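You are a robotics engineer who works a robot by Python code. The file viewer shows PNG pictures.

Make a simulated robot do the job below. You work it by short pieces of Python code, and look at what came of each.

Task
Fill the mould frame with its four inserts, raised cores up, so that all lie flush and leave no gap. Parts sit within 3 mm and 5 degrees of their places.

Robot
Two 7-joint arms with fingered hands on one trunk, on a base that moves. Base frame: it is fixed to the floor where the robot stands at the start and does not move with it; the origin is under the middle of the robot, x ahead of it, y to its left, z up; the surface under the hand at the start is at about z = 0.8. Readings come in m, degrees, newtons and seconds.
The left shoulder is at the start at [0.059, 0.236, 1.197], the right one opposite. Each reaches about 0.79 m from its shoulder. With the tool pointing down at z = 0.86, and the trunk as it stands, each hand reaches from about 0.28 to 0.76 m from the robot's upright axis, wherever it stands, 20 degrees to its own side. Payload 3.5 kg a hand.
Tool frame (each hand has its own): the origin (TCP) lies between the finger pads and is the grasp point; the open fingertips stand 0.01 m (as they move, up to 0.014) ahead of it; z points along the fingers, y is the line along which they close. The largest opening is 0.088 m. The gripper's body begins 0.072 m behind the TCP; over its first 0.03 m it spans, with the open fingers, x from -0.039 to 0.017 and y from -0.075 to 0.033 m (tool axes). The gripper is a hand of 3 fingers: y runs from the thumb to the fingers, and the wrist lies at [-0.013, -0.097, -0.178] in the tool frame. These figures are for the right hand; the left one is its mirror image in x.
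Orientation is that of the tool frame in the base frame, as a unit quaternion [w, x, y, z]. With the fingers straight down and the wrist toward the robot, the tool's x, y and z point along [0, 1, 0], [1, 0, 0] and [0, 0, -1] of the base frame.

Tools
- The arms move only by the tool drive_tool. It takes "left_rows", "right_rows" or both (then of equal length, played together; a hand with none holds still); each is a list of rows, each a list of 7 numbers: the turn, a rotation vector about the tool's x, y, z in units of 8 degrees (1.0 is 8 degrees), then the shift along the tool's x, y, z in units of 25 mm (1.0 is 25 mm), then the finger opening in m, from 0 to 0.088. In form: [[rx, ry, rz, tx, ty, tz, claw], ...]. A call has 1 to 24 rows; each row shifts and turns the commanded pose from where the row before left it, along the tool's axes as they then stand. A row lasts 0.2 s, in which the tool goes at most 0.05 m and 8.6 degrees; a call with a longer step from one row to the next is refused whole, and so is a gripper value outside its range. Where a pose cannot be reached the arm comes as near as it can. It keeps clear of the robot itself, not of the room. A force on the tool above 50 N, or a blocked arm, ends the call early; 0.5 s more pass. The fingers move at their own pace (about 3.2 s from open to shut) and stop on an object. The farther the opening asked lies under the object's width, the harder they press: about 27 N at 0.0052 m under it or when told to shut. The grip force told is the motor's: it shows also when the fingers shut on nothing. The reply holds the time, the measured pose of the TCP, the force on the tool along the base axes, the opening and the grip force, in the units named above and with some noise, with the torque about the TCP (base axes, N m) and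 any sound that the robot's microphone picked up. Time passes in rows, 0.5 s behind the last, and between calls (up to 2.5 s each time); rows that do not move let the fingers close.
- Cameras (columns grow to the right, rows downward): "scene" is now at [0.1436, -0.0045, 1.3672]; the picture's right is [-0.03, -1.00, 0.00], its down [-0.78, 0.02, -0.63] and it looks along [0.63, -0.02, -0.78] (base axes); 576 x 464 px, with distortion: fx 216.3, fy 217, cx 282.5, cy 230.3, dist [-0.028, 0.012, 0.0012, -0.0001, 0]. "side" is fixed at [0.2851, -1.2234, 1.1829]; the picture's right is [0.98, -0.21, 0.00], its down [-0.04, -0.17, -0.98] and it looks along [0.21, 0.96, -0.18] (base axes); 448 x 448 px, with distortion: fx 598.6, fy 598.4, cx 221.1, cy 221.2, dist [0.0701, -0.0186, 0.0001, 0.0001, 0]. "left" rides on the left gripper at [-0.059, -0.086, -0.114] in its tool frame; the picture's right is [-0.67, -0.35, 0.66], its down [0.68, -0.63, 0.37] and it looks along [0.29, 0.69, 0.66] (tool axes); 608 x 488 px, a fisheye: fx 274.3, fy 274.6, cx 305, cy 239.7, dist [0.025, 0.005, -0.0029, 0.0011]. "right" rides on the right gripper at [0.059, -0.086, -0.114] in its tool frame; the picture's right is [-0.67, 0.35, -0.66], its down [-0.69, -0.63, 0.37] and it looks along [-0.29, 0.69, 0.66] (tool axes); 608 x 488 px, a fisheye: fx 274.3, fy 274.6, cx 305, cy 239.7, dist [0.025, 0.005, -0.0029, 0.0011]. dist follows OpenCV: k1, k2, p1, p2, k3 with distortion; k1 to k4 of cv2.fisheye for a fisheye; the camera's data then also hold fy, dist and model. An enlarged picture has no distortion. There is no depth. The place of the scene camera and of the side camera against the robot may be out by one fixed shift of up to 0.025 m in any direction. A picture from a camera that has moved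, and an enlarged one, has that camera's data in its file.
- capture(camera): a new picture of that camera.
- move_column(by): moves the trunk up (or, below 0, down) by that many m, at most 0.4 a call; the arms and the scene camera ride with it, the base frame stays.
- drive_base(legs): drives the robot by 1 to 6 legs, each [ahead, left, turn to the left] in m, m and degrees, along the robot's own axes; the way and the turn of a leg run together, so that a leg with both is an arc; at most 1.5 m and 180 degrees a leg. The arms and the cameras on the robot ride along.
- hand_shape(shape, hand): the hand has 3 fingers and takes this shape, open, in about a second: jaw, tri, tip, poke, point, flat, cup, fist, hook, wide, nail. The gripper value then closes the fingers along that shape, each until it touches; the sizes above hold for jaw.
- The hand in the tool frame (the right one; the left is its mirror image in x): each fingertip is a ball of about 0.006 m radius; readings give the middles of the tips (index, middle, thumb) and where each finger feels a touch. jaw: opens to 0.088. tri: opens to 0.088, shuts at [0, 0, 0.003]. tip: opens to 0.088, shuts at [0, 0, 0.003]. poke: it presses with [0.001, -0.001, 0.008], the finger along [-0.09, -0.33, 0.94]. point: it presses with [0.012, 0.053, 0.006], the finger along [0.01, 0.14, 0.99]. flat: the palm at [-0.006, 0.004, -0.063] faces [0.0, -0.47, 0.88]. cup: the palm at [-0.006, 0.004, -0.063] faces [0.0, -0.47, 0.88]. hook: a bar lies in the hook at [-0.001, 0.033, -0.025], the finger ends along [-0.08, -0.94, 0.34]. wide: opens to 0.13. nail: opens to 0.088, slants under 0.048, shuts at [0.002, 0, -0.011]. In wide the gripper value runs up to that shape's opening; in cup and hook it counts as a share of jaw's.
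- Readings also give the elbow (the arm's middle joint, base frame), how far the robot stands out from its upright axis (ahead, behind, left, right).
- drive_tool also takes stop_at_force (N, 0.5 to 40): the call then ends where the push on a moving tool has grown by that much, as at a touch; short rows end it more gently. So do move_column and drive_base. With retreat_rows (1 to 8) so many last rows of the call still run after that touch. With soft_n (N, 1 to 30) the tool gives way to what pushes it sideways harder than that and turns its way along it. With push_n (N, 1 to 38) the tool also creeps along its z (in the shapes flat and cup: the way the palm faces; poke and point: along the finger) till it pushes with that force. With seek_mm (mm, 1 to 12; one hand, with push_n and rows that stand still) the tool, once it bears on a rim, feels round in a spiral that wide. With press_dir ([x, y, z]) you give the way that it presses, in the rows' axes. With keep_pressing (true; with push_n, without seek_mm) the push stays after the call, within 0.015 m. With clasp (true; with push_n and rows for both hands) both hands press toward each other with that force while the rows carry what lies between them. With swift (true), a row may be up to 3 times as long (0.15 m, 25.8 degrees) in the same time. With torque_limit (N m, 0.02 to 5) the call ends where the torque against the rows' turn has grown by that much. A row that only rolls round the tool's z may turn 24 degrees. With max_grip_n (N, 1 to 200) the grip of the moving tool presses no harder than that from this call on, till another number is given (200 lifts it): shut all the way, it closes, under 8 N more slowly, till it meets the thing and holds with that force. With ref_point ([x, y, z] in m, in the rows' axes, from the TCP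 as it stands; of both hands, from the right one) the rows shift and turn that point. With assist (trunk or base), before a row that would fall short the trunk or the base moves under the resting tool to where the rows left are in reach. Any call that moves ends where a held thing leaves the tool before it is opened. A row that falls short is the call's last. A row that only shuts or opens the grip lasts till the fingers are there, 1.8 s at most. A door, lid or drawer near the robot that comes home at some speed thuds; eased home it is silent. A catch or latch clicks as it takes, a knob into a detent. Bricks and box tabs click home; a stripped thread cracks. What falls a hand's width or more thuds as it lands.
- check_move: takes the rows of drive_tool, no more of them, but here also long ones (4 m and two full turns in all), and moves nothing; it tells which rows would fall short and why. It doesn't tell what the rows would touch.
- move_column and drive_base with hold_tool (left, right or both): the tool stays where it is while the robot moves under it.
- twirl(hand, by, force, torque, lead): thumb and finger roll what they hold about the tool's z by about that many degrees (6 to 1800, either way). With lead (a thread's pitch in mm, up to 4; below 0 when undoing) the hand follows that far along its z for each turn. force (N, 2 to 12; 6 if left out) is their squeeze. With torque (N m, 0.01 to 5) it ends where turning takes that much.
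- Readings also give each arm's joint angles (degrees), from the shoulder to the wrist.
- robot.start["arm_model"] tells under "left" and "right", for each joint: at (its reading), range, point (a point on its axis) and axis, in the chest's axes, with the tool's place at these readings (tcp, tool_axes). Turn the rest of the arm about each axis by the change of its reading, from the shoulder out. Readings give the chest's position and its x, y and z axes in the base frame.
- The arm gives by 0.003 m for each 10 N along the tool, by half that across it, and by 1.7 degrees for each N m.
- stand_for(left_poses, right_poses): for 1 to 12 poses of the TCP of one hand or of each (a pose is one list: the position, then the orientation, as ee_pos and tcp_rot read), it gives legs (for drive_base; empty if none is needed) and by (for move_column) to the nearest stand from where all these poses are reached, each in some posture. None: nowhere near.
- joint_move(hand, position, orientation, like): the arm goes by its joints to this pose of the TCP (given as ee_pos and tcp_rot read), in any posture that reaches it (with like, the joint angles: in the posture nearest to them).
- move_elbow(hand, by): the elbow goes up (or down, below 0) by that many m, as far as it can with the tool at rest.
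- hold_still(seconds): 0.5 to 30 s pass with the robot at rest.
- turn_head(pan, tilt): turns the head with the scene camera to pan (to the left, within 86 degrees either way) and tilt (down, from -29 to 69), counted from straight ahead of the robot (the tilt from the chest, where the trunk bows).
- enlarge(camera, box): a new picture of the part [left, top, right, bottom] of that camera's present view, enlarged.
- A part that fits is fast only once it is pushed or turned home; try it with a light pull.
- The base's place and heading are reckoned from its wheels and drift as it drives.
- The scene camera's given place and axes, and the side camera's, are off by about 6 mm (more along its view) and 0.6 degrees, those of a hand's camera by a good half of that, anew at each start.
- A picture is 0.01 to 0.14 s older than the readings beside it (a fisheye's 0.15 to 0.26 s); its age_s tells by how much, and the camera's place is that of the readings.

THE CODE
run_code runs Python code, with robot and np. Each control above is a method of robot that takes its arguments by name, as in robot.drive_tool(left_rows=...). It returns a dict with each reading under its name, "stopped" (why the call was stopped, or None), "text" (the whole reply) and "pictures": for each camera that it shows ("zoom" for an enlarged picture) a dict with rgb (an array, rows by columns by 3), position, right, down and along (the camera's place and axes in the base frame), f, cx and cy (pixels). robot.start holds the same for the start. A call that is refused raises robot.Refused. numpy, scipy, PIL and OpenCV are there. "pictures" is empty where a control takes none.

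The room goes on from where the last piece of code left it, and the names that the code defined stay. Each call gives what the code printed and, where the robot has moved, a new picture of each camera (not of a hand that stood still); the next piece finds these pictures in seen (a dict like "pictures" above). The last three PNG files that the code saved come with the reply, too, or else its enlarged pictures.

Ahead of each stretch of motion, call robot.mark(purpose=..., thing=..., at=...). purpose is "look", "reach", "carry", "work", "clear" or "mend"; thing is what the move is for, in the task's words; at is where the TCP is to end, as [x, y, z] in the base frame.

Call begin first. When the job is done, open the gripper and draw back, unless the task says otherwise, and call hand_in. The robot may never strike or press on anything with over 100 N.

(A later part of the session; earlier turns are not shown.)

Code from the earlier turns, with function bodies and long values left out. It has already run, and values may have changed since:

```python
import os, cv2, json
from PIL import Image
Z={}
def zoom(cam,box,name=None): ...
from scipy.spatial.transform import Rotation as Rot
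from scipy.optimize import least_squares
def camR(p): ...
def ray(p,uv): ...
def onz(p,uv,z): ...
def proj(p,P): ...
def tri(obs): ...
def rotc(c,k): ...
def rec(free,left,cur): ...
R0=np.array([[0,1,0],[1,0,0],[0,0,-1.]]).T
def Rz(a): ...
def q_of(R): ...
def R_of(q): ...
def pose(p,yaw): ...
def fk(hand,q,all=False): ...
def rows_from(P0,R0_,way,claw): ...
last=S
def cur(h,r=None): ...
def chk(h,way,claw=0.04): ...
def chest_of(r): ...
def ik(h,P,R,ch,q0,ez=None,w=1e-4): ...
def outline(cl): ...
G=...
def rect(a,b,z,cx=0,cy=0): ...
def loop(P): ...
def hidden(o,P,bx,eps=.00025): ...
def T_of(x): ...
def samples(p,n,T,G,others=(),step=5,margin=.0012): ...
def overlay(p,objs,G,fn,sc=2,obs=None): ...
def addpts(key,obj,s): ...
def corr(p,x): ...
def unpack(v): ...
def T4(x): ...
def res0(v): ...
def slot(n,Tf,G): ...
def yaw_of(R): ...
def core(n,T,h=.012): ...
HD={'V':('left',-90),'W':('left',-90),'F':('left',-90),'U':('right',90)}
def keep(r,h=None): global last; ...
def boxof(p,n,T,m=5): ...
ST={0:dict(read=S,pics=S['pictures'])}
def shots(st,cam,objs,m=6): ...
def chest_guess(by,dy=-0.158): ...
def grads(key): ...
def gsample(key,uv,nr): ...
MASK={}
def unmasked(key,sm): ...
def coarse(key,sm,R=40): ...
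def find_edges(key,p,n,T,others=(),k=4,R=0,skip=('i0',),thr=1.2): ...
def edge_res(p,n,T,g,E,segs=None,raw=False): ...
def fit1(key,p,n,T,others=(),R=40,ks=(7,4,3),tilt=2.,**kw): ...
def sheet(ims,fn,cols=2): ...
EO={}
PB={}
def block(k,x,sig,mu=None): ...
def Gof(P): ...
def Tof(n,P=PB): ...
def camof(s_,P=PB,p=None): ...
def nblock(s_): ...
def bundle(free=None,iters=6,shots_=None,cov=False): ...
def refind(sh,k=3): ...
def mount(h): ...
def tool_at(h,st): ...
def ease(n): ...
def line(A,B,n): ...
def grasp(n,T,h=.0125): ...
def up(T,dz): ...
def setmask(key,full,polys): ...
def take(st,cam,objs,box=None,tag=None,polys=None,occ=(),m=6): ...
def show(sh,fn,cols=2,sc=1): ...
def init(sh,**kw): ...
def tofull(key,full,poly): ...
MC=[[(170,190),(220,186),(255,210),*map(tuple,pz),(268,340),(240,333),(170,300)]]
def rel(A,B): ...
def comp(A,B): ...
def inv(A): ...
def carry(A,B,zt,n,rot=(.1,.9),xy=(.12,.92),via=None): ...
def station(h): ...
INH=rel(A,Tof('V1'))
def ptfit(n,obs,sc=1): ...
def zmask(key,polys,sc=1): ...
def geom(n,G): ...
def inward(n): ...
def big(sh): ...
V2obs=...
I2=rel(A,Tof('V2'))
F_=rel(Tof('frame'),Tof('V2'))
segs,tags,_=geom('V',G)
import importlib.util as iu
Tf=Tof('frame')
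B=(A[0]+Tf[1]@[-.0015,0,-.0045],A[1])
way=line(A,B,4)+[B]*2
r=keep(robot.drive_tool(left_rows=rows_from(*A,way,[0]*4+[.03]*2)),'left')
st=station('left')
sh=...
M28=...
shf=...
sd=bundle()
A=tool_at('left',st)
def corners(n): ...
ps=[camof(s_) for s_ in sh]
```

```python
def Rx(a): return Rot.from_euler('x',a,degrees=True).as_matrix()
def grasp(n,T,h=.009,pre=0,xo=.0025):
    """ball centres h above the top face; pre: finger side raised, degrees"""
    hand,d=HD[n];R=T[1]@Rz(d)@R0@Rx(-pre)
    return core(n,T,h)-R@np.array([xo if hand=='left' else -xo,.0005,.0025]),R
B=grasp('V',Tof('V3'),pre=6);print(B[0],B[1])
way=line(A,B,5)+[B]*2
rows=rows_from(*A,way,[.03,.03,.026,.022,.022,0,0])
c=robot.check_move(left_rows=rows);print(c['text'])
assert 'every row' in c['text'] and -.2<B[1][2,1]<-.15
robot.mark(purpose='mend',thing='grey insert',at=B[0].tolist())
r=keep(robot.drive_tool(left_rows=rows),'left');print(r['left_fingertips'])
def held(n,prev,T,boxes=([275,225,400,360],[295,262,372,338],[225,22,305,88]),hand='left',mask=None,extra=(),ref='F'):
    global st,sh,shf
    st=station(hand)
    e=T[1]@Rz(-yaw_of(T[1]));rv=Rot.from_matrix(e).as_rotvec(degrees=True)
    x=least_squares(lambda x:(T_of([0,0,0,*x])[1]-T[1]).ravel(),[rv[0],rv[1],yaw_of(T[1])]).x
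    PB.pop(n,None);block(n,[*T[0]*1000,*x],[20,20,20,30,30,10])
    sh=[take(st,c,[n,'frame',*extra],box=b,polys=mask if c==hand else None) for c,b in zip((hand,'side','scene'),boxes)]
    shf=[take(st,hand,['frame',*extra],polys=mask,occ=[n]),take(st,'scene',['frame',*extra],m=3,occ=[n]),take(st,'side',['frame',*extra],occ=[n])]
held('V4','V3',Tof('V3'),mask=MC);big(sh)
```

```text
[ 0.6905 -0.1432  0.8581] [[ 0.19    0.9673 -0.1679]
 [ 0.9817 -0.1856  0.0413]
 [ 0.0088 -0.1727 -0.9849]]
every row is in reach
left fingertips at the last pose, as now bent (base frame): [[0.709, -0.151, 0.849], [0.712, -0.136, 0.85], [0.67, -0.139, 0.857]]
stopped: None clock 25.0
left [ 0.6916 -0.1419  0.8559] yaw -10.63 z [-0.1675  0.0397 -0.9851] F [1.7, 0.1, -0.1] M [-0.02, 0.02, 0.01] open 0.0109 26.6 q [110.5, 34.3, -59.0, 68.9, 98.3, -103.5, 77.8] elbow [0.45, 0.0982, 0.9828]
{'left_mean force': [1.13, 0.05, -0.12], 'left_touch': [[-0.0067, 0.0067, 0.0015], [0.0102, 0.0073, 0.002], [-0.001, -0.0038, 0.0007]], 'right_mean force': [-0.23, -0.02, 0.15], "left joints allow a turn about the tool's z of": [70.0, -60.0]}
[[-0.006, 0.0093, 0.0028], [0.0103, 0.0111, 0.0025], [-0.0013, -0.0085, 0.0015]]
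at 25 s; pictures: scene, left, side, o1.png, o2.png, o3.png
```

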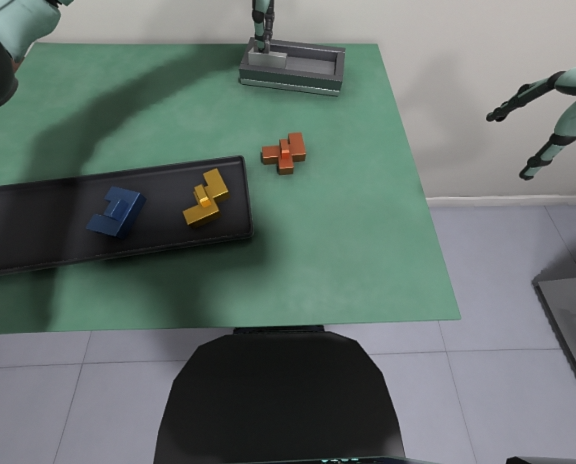

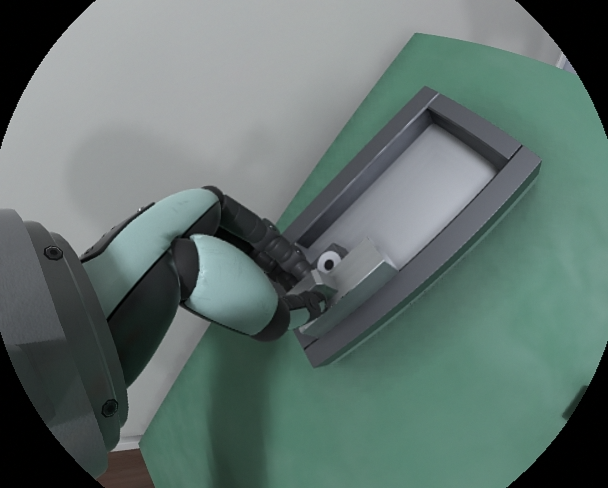

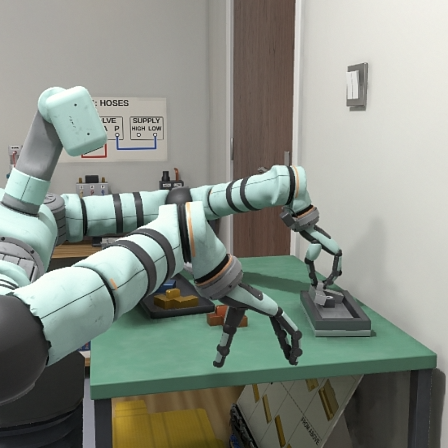

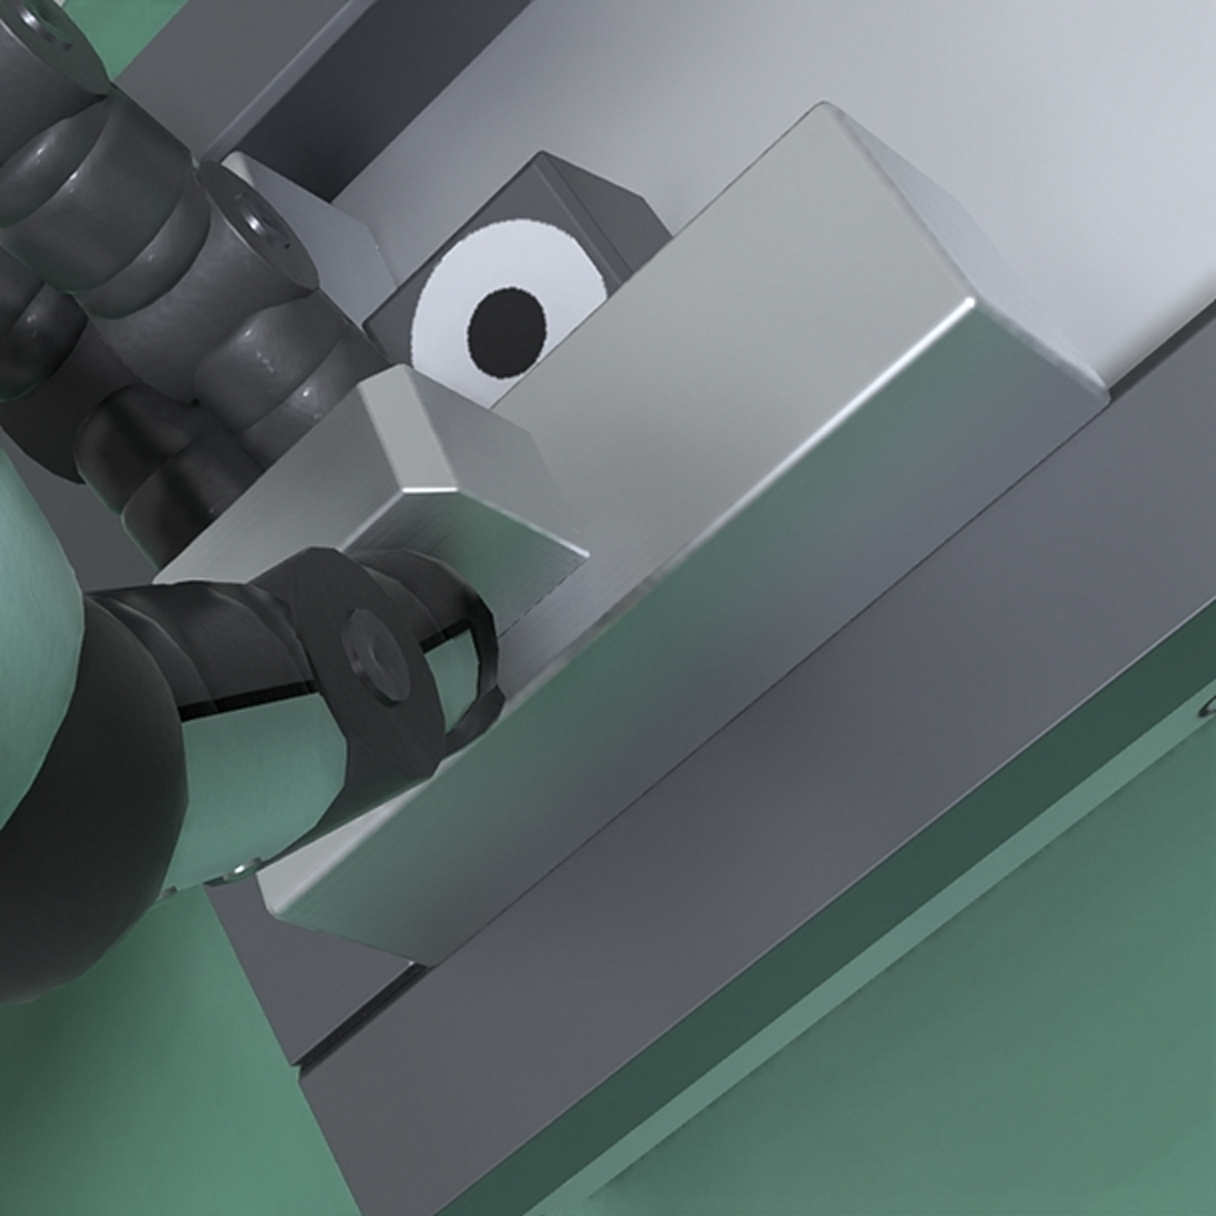

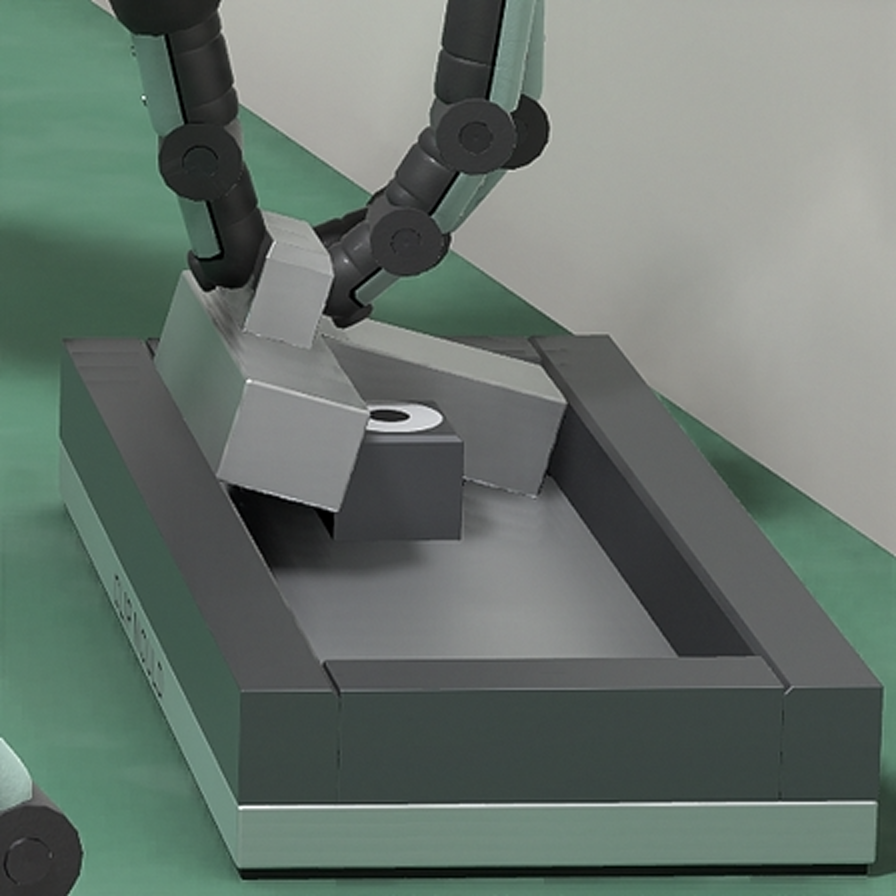

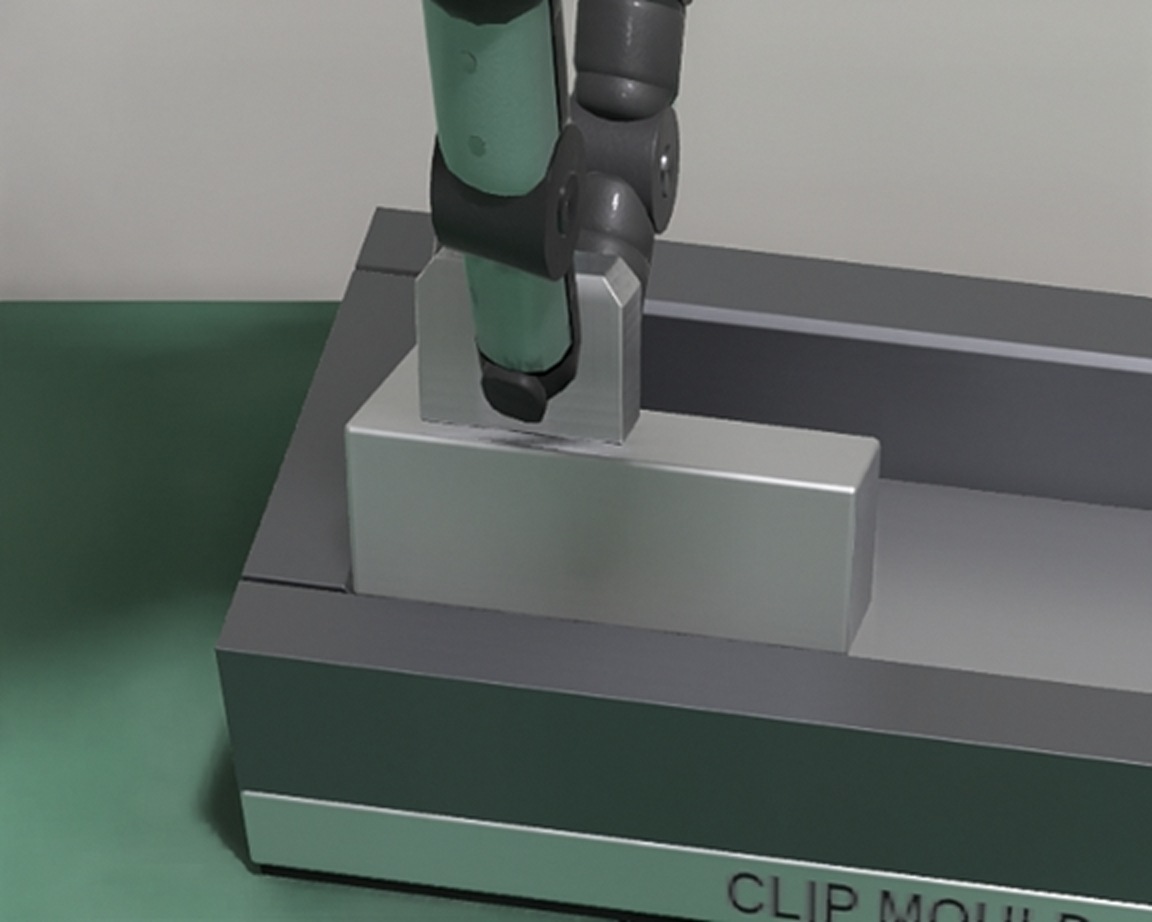

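```python
def setmasks(polys):
    for s_,pl_ in zip(sh,polys):
        if pl_: zmask(s_['key'],pl_,2)
    for s_ in shf:
        i=[x['cam'] for x in sh].index(s_['cam'])
        if polys[i]:
            full=ST[st]['pics'][s_['cam']];old=MASK.get(s_['key'],0)
            setmask(s_['key'],full,[tofull(sh[i]['key'],full,np.array(p)/2) for p in polys[i]]);MASK[s_['key']]|=old
def fingermask(hand):
    """masks for the fixed cameras from a rough finger model"""
    A=tool_at(hand,st);tips=np.array(last[hand+'_fingertips']);sg=1 if hand=='left' else -1
    chains=[[t,t+[0,.013,-.010],t+[0,.020,-.031],t+[0,.016,-.07]] for t in tips[:2]]+[[tips[2],tips[2]+[0,-.009,-.015],tips[2]+[-.003*sg,-.02,-.045],tips[2]+[-.006*sg,-.03,-.08]]]
    for s_ in sh+shf:
        if s_['cam']==hand: continue
        p=camof(s_);m=np.zeros(p['rgb'].shape[:2],np.uint8)
        for ch in chains:
            P=np.array(ch)@A[1].T+A[0];uv=proj(p,P).round().astype(int)
            for a,b in zip(uv,uv[1:]): cv2.line(m,tuple(map(int,a)),tuple(map(int,b)),1,int(.019*p['f']/((P[0]-p['position'])@p['along'])))
        MASK[s_['key']]=m
def solve(n,hand='left',R=0,ks=(6,4,3),also=()):
    fr=[f'n{hand[0]}{st}',f'ns{st}',f'nd{st}']
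    for s_ in shf: EO[s_['key'],'frame']=fit1(s_['key'],camof(s_),'frame',Tof('frame'),[(m,Tof(m)) for m in s_['objs'][1:]+[n]],R=30,tilt=.5)[1]
    bundle(fr,shots_=shf);fingermask(hand)
    if R:
        for s_ in sh: EO[s_['key'],n]=fit1(s_['key'],camof(s_),n,Tof(n),[(m,Tof(m)) for m in s_['objs'][1:]],R=R,tilt=8,ks=(8,6,4,3))[1]
        bundle(fr+[n],shots_=sh+shf)
    for k in ks: refind(sh+shf,k);bundle(fr+[n,*also],shots_=sh+shf)
    report(n,hand)
def report(n,hand='left'):
    global A,INH
    show(sh+shf,'o1.png',3);A=tool_at(hand,st);INH=rel(A,Tof(n))
    print('tool',A[0],'core in tool',A[1].T@(core(n[0],Tof(n),.009)-A[0])*1000,'tilt in tool',Rot.from_matrix(INH[1]@Rz(HD[n[0]][1])@R0).as_rotvec(degrees=True));corners(n)
    Tf=Tof('frame');Sl=slot(n[0],Tf,G);print('turn off slot (frame axes)',Tf[1].T@Rot.from_matrix(Tof(n)[1]@Sl[1].T).as_rotvec(degrees=True))
solve('V4')
def about(T,P,R): return P+R@(T[0]-P),R@T[1]
def Raxis(a,deg): return Rot.from_rotvec(np.array(a)*deg,degrees=True).as_matrix()
Tf=Tof('frame');Sl=slot('V',Tf,G)
B=comp((Sl[0]+Tf[1]@[-.0007,0,G['d']+.002],Sl[1]),inv(INH));B=about(B,B[0]+B[1]@[0,0,.0025],Raxis(B[1][:,0],-4));print(B)
rows=rows_from(*A,line(A,B,9)+[B],0);print(robot.check_move(left_rows=rows)['text'])
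```

```text
median res 0.21816034508653517 step 0.0036269190176755474
median res 0.313104708735852 step 0.0016163943980297554
median res 0.3204987438316429 step 0.0023231797862387337
median res 0.29205006624379576 step 0.0014282391793697862
tool [ 0.6902 -0.1434  0.856 ] core in tool [3.1249 0.4492 0.3777] tilt in tool [ 5.9736 -0.277   0.2693]
V4 corners in frame (top | bottom)
[[ -9.13  11.51  11.11 -14.03  11.52  -5.95]
 [ -9.23  55.55  11.17 -14.12  55.56  -5.89]
 [ 33.1   55.66  -0.98  28.21  55.67 -18.04]
 [ 33.06  76.99  -0.95  28.16  77.   -18.01]
 [-29.78  76.83  17.09 -34.68  76.84   0.02]
 [-29.64  11.46  17.   -34.54  11.47  -0.06]]
turn off slot (frame axes) [ 0.0575 16.0147  0.1332]
(array([ 0.6843, -0.1423,  0.8619]), array([[ 0.1884,  0.9671,  0.1709],
       [ 0.9821, -0.1863, -0.0285],
       [ 0.0042,  0.1732, -0.9849]]))
every row is in reach
left fingertips at the last pose, as now bent (base frame): [[0.694, -0.149, 0.861], [0.698, -0.134, 0.862], [0.677, -0.141, 0.86]]
at 25 s; pictures: scene, side, o1.png
```

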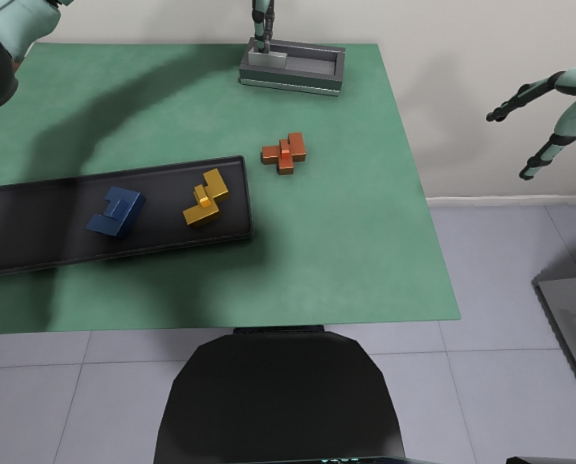

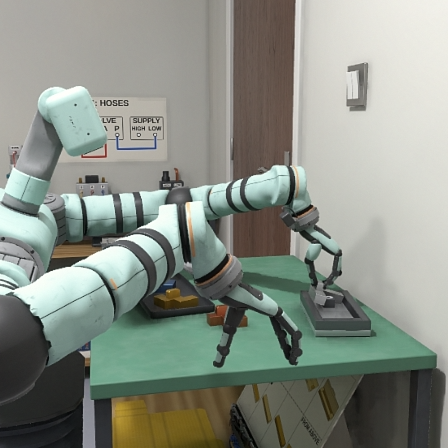

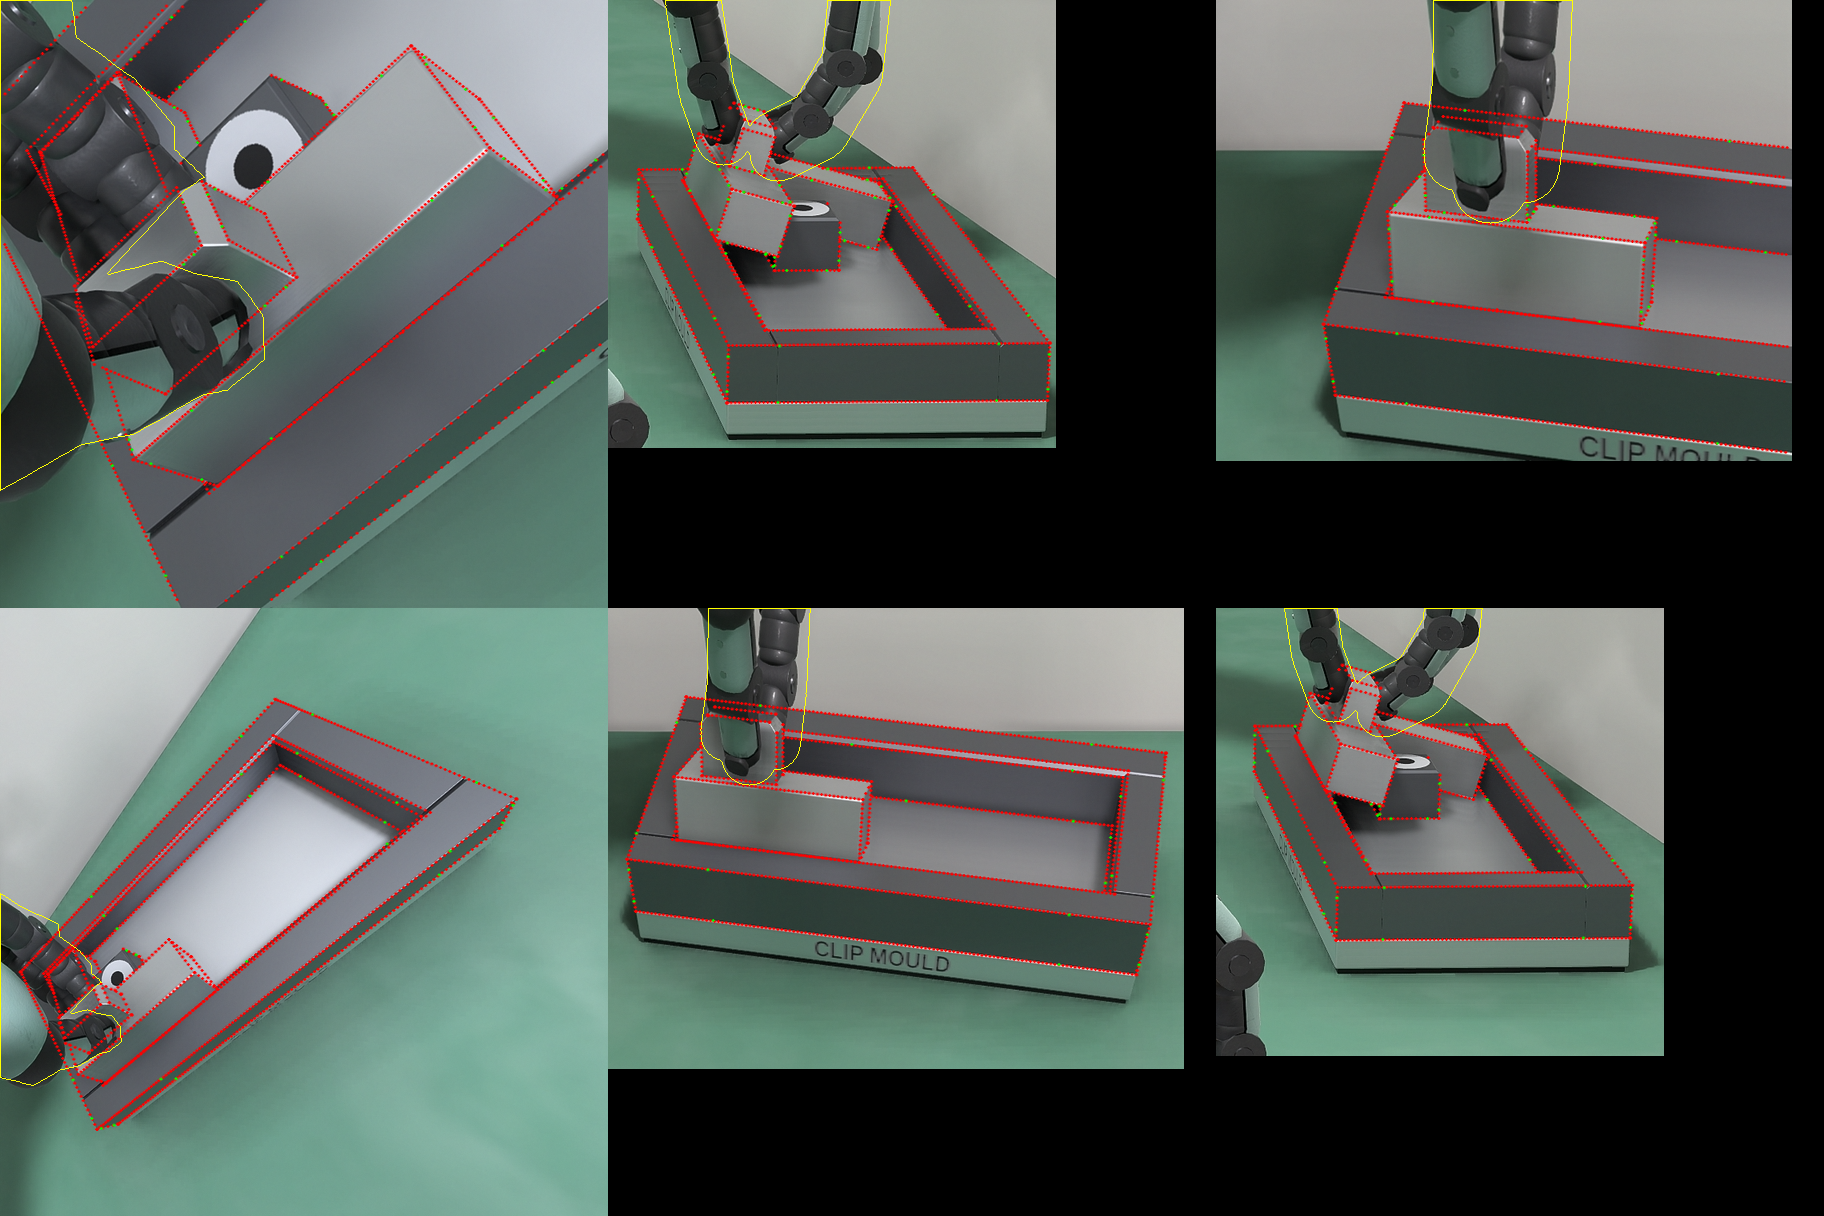

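```python
rows=rows_from(*A,line(A,B,12)+[B],0)
robot.mark(purpose='mend',thing='grey insert',at=B[0].tolist())
r=keep(robot.drive_tool(left_rows=rows),'left');print(r['left_fingertips'])
Tg=comp(B,INH);Tg=about(Tg,B[0],Raxis(B[1][:,0],5))
held('V5','V4',Tg,mask=MC);solve('V5',R=30)
Image.fromarray(cv2.resize(Z[sh[1]['key']]['rgb'],None,fx=2,fy=2,interpolation=cv2.INTER_CUBIC)).save('o2.png')
```

```text
stopped: None clock 27.7
left [ 0.684  -0.1412  0.8617] yaw -10.70 z [ 0.1676 -0.0241 -0.9856] F [-0.9, -0.2, -4.5] M [0.0, 0.04, -0.03] open 0.01 26.3 q [104.5, 42.2, -59.3, 92.0, 76.5, -94.5, 88.8] elbow [0.4435, 0.1502, 0.962]
{'left_touch': [[-0.0057, 0.0073, 0.0009], [0.0091, 0.0068, 0.0022], [-0.0015, -0.0048, 0.001]], "left joints allow a turn about the tool's z of": [110.0, -70.0]}
[[-0.006, 0.0093, 0.0028], [0.0104, 0.0098, 0.0029], [-0.0004, -0.0097, 0.002]]
median res 0.2708617539845328 step 0.013828285556496277
median res 0.2506020678731268 step 0.002490567444072752
median res 0.34119686428422746 step 0.006428481679327265
median res 0.32989177612386456 step 0.0017729864679851656
median res 0.31525963448966166 step 0.0019410425473657133
tool [ 0.6852 -0.1425  0.8622] core in tool [ 1.5784 -0.0306  1.0969] tilt in tool [ 7.5379 -0.8541  0.8134]
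V5 corners in frame (top | bottom)
[[-11.82   9.67  19.79 -11.16   9.59   2.05]
 [-11.36  53.71  19.61 -10.71  53.63   1.87]
 [ 32.64  53.26  21.24  33.3   53.19   3.5 ]
 [ 32.86  74.6   21.16  33.52  74.52   3.42]
 [-32.46  75.26  18.73 -31.81  75.18   1.  ]
 [-33.14   9.89  19.   -32.48   9.81   1.26]]
turn off slot (frame axes) [-0.2447 -2.1217 -0.5856]
at 28 s; pictures: scene, left, side, o1.png, o2.png
```

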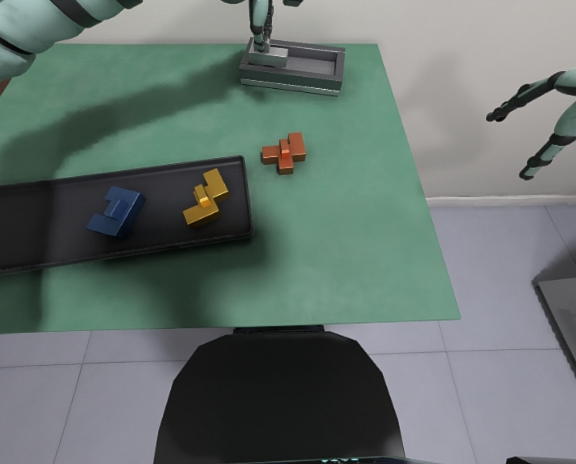

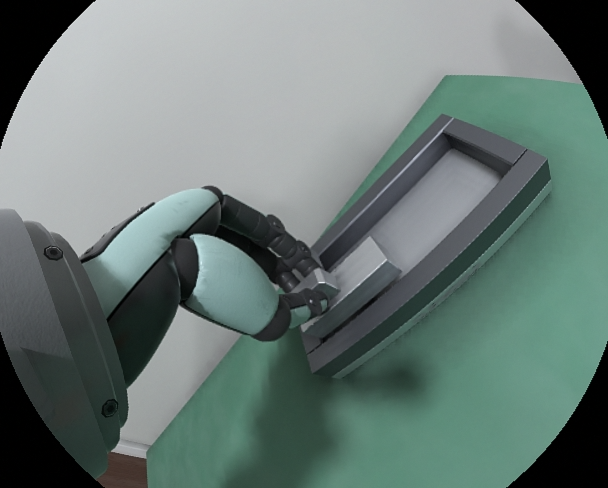

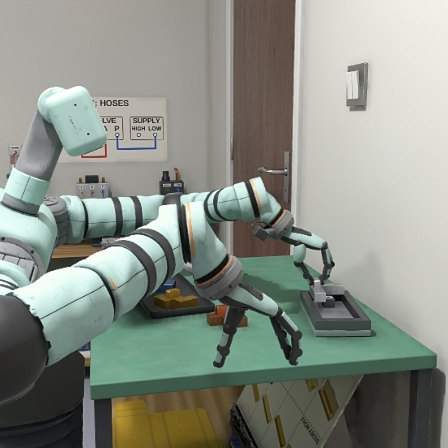

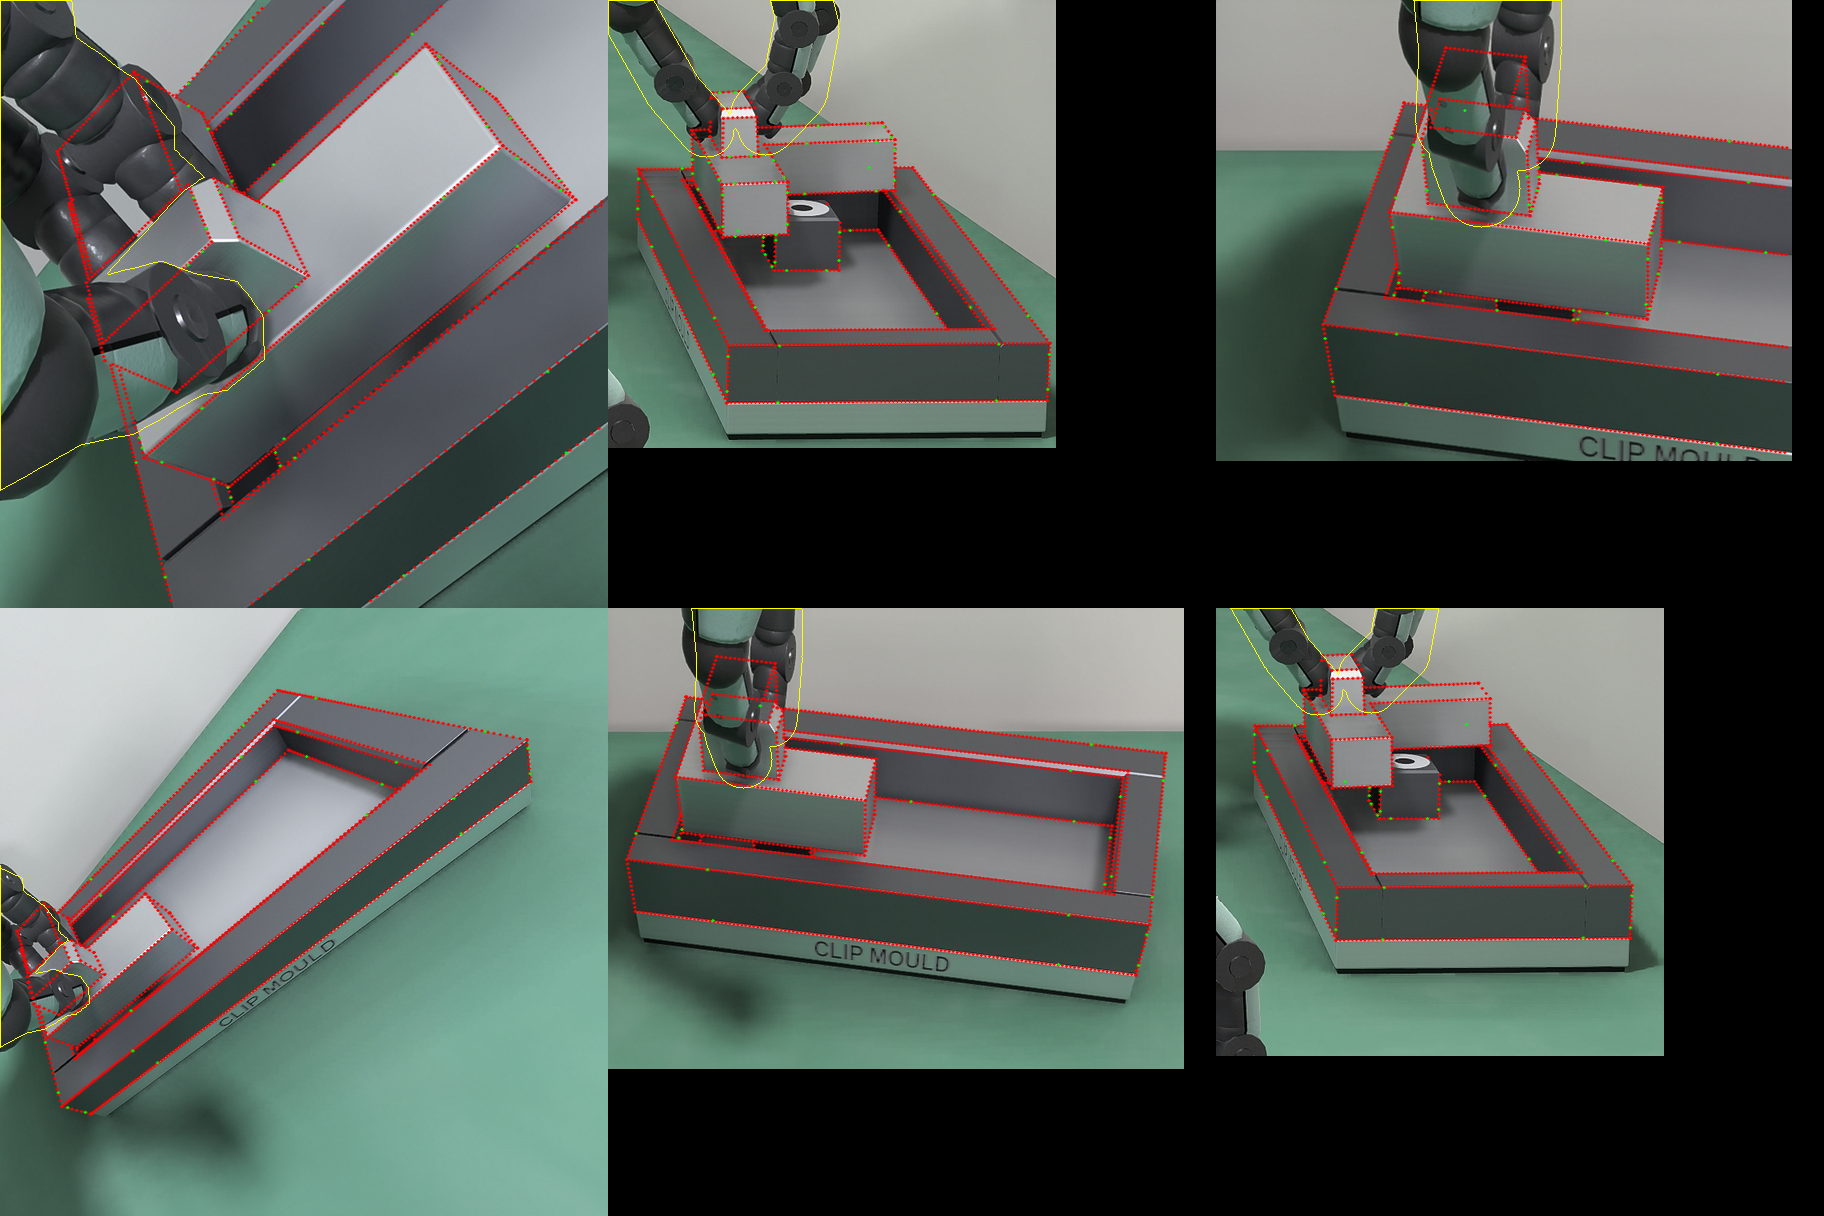

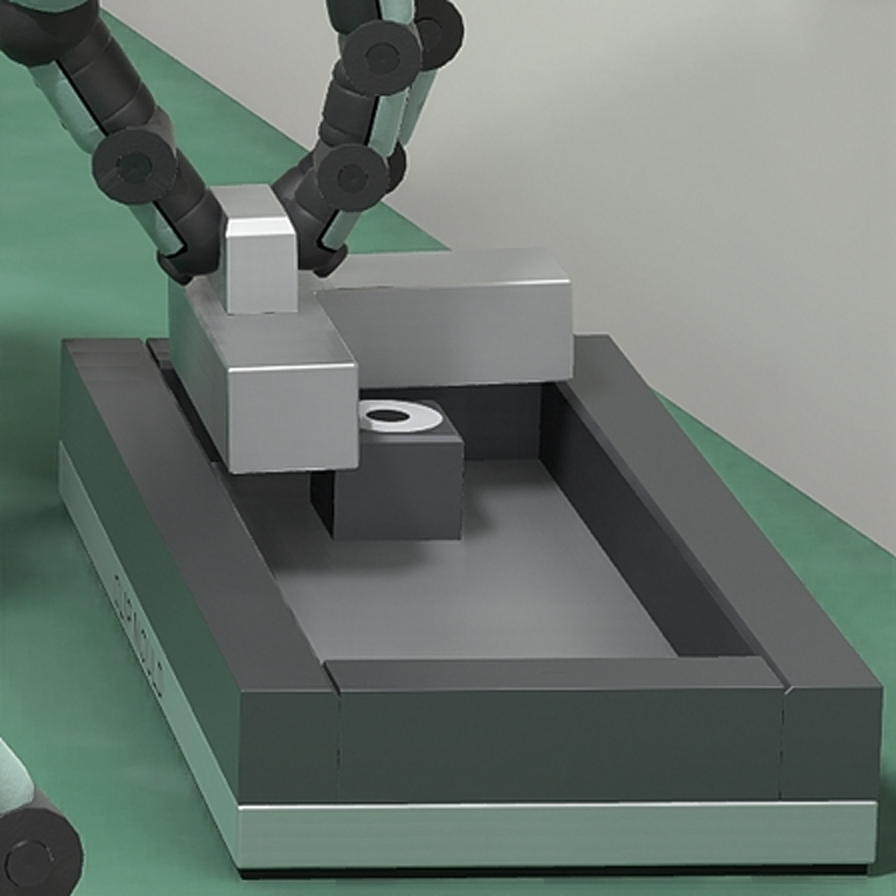

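```python
def target(n,dz,dxy=(0,0),tilt=0):
    Tf=Tof('frame');Sl=slot(n,Tf,G);T=(Sl[0]+Tf[1]@[dxy[0],dxy[1],dz],Sl[1]);B=comp(T,inv(INH))
    return about(B,core(n,T,-G['t']),Raxis(B[1][:,0],tilt))
B1=target('V',G['d']+.0005,tilt=-.5);B2=target('V',-.001,tilt=-.5)
way=line(A,B1,3)+[(B1[0]+(B2[0]-B1[0])*s,B1[1]) for s in (.04,.1,.18,.28,.4,.53,.66,.78,.88,.95,1)]
robot.mark(purpose='carry',thing='grey insert',at=B2[0].tolist())
r=keep(robot.drive_tool(left_rows=rows_from(*A,way,0),stop_at_force=7),'left');print(r['left_fingertips'],B2[0])
Tg=comp((np.array([*B2[0][:2],cur('left')[0][2]]),B2[1]),INH)
held('V6','V5',Tg,mask=MC);solve('V6',R=24)
Image.fromarray(cv2.resize(Z[sh[1]['key']]['rgb'],None,fx=2,fy=2,interpolation=cv2.INTER_CUBIC)).save('o2.png')
```

```text
stopped: None clock 30.9
left [ 0.6849 -0.1415  0.841 ] yaw -10.82 z [ 0.1451 -0.0094 -0.9894] F [-0.1, -3.2, 1.7] M [-0.01, 0.05, -0.04] open 0.0103 27.3 q [102.9, 41.5, -60.1, 91.2, 75.2, -93.6, 88.4] elbow [0.4432, 0.1498, 0.9537]
{'left_touch': [[-0.0024, 0.0071, 0.002], [0.0103, 0.0068, 0.0022], [-0.0001, -0.0058, 0.0012]], "left joints allow a turn about the tool's z of": [110.0, -70.0]}
[[-0.0034, 0.0096, 0.0025], [0.0094, 0.0108, 0.0029], [-0.0009, -0.0082, 0.0013]] [ 0.6856 -0.141   0.8418]
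median res 0.3182277081619315 step 0.008816229706127566
median res 0.2595698924766198 step 0.01182699252680502
median res 0.30234572207648736 step 0.0027067879318240576
median res 0.30709306623562194 step 0.0093507857190941
median res 0.2734275690390628 step 0.003995397696582554
tool [ 0.6855 -0.1417  0.8425] core in tool [2.5812 0.1319 0.6203] tilt in tool [ 8.213  -1.0284  0.3896]
V6 corners in frame (top | bottom)
[[-11.45  11.65   0.2  -11.38  11.6  -17.55]
 [-11.44  55.69   0.08 -11.37  55.64 -17.67]
 [ 32.59  55.68   0.26  32.67  55.63 -17.49]
 [ 32.6   77.01   0.2   32.67  76.96 -17.55]
 [-32.77  77.03  -0.07 -32.7   76.98 -17.82]
 [-32.79  11.65   0.11 -32.71  11.6  -17.64]]
turn off slot (frame axes) [-0.1582 -0.236  -0.011 ]
at 31 s; pictures: scene, left, side, o1.png, o2.png
```

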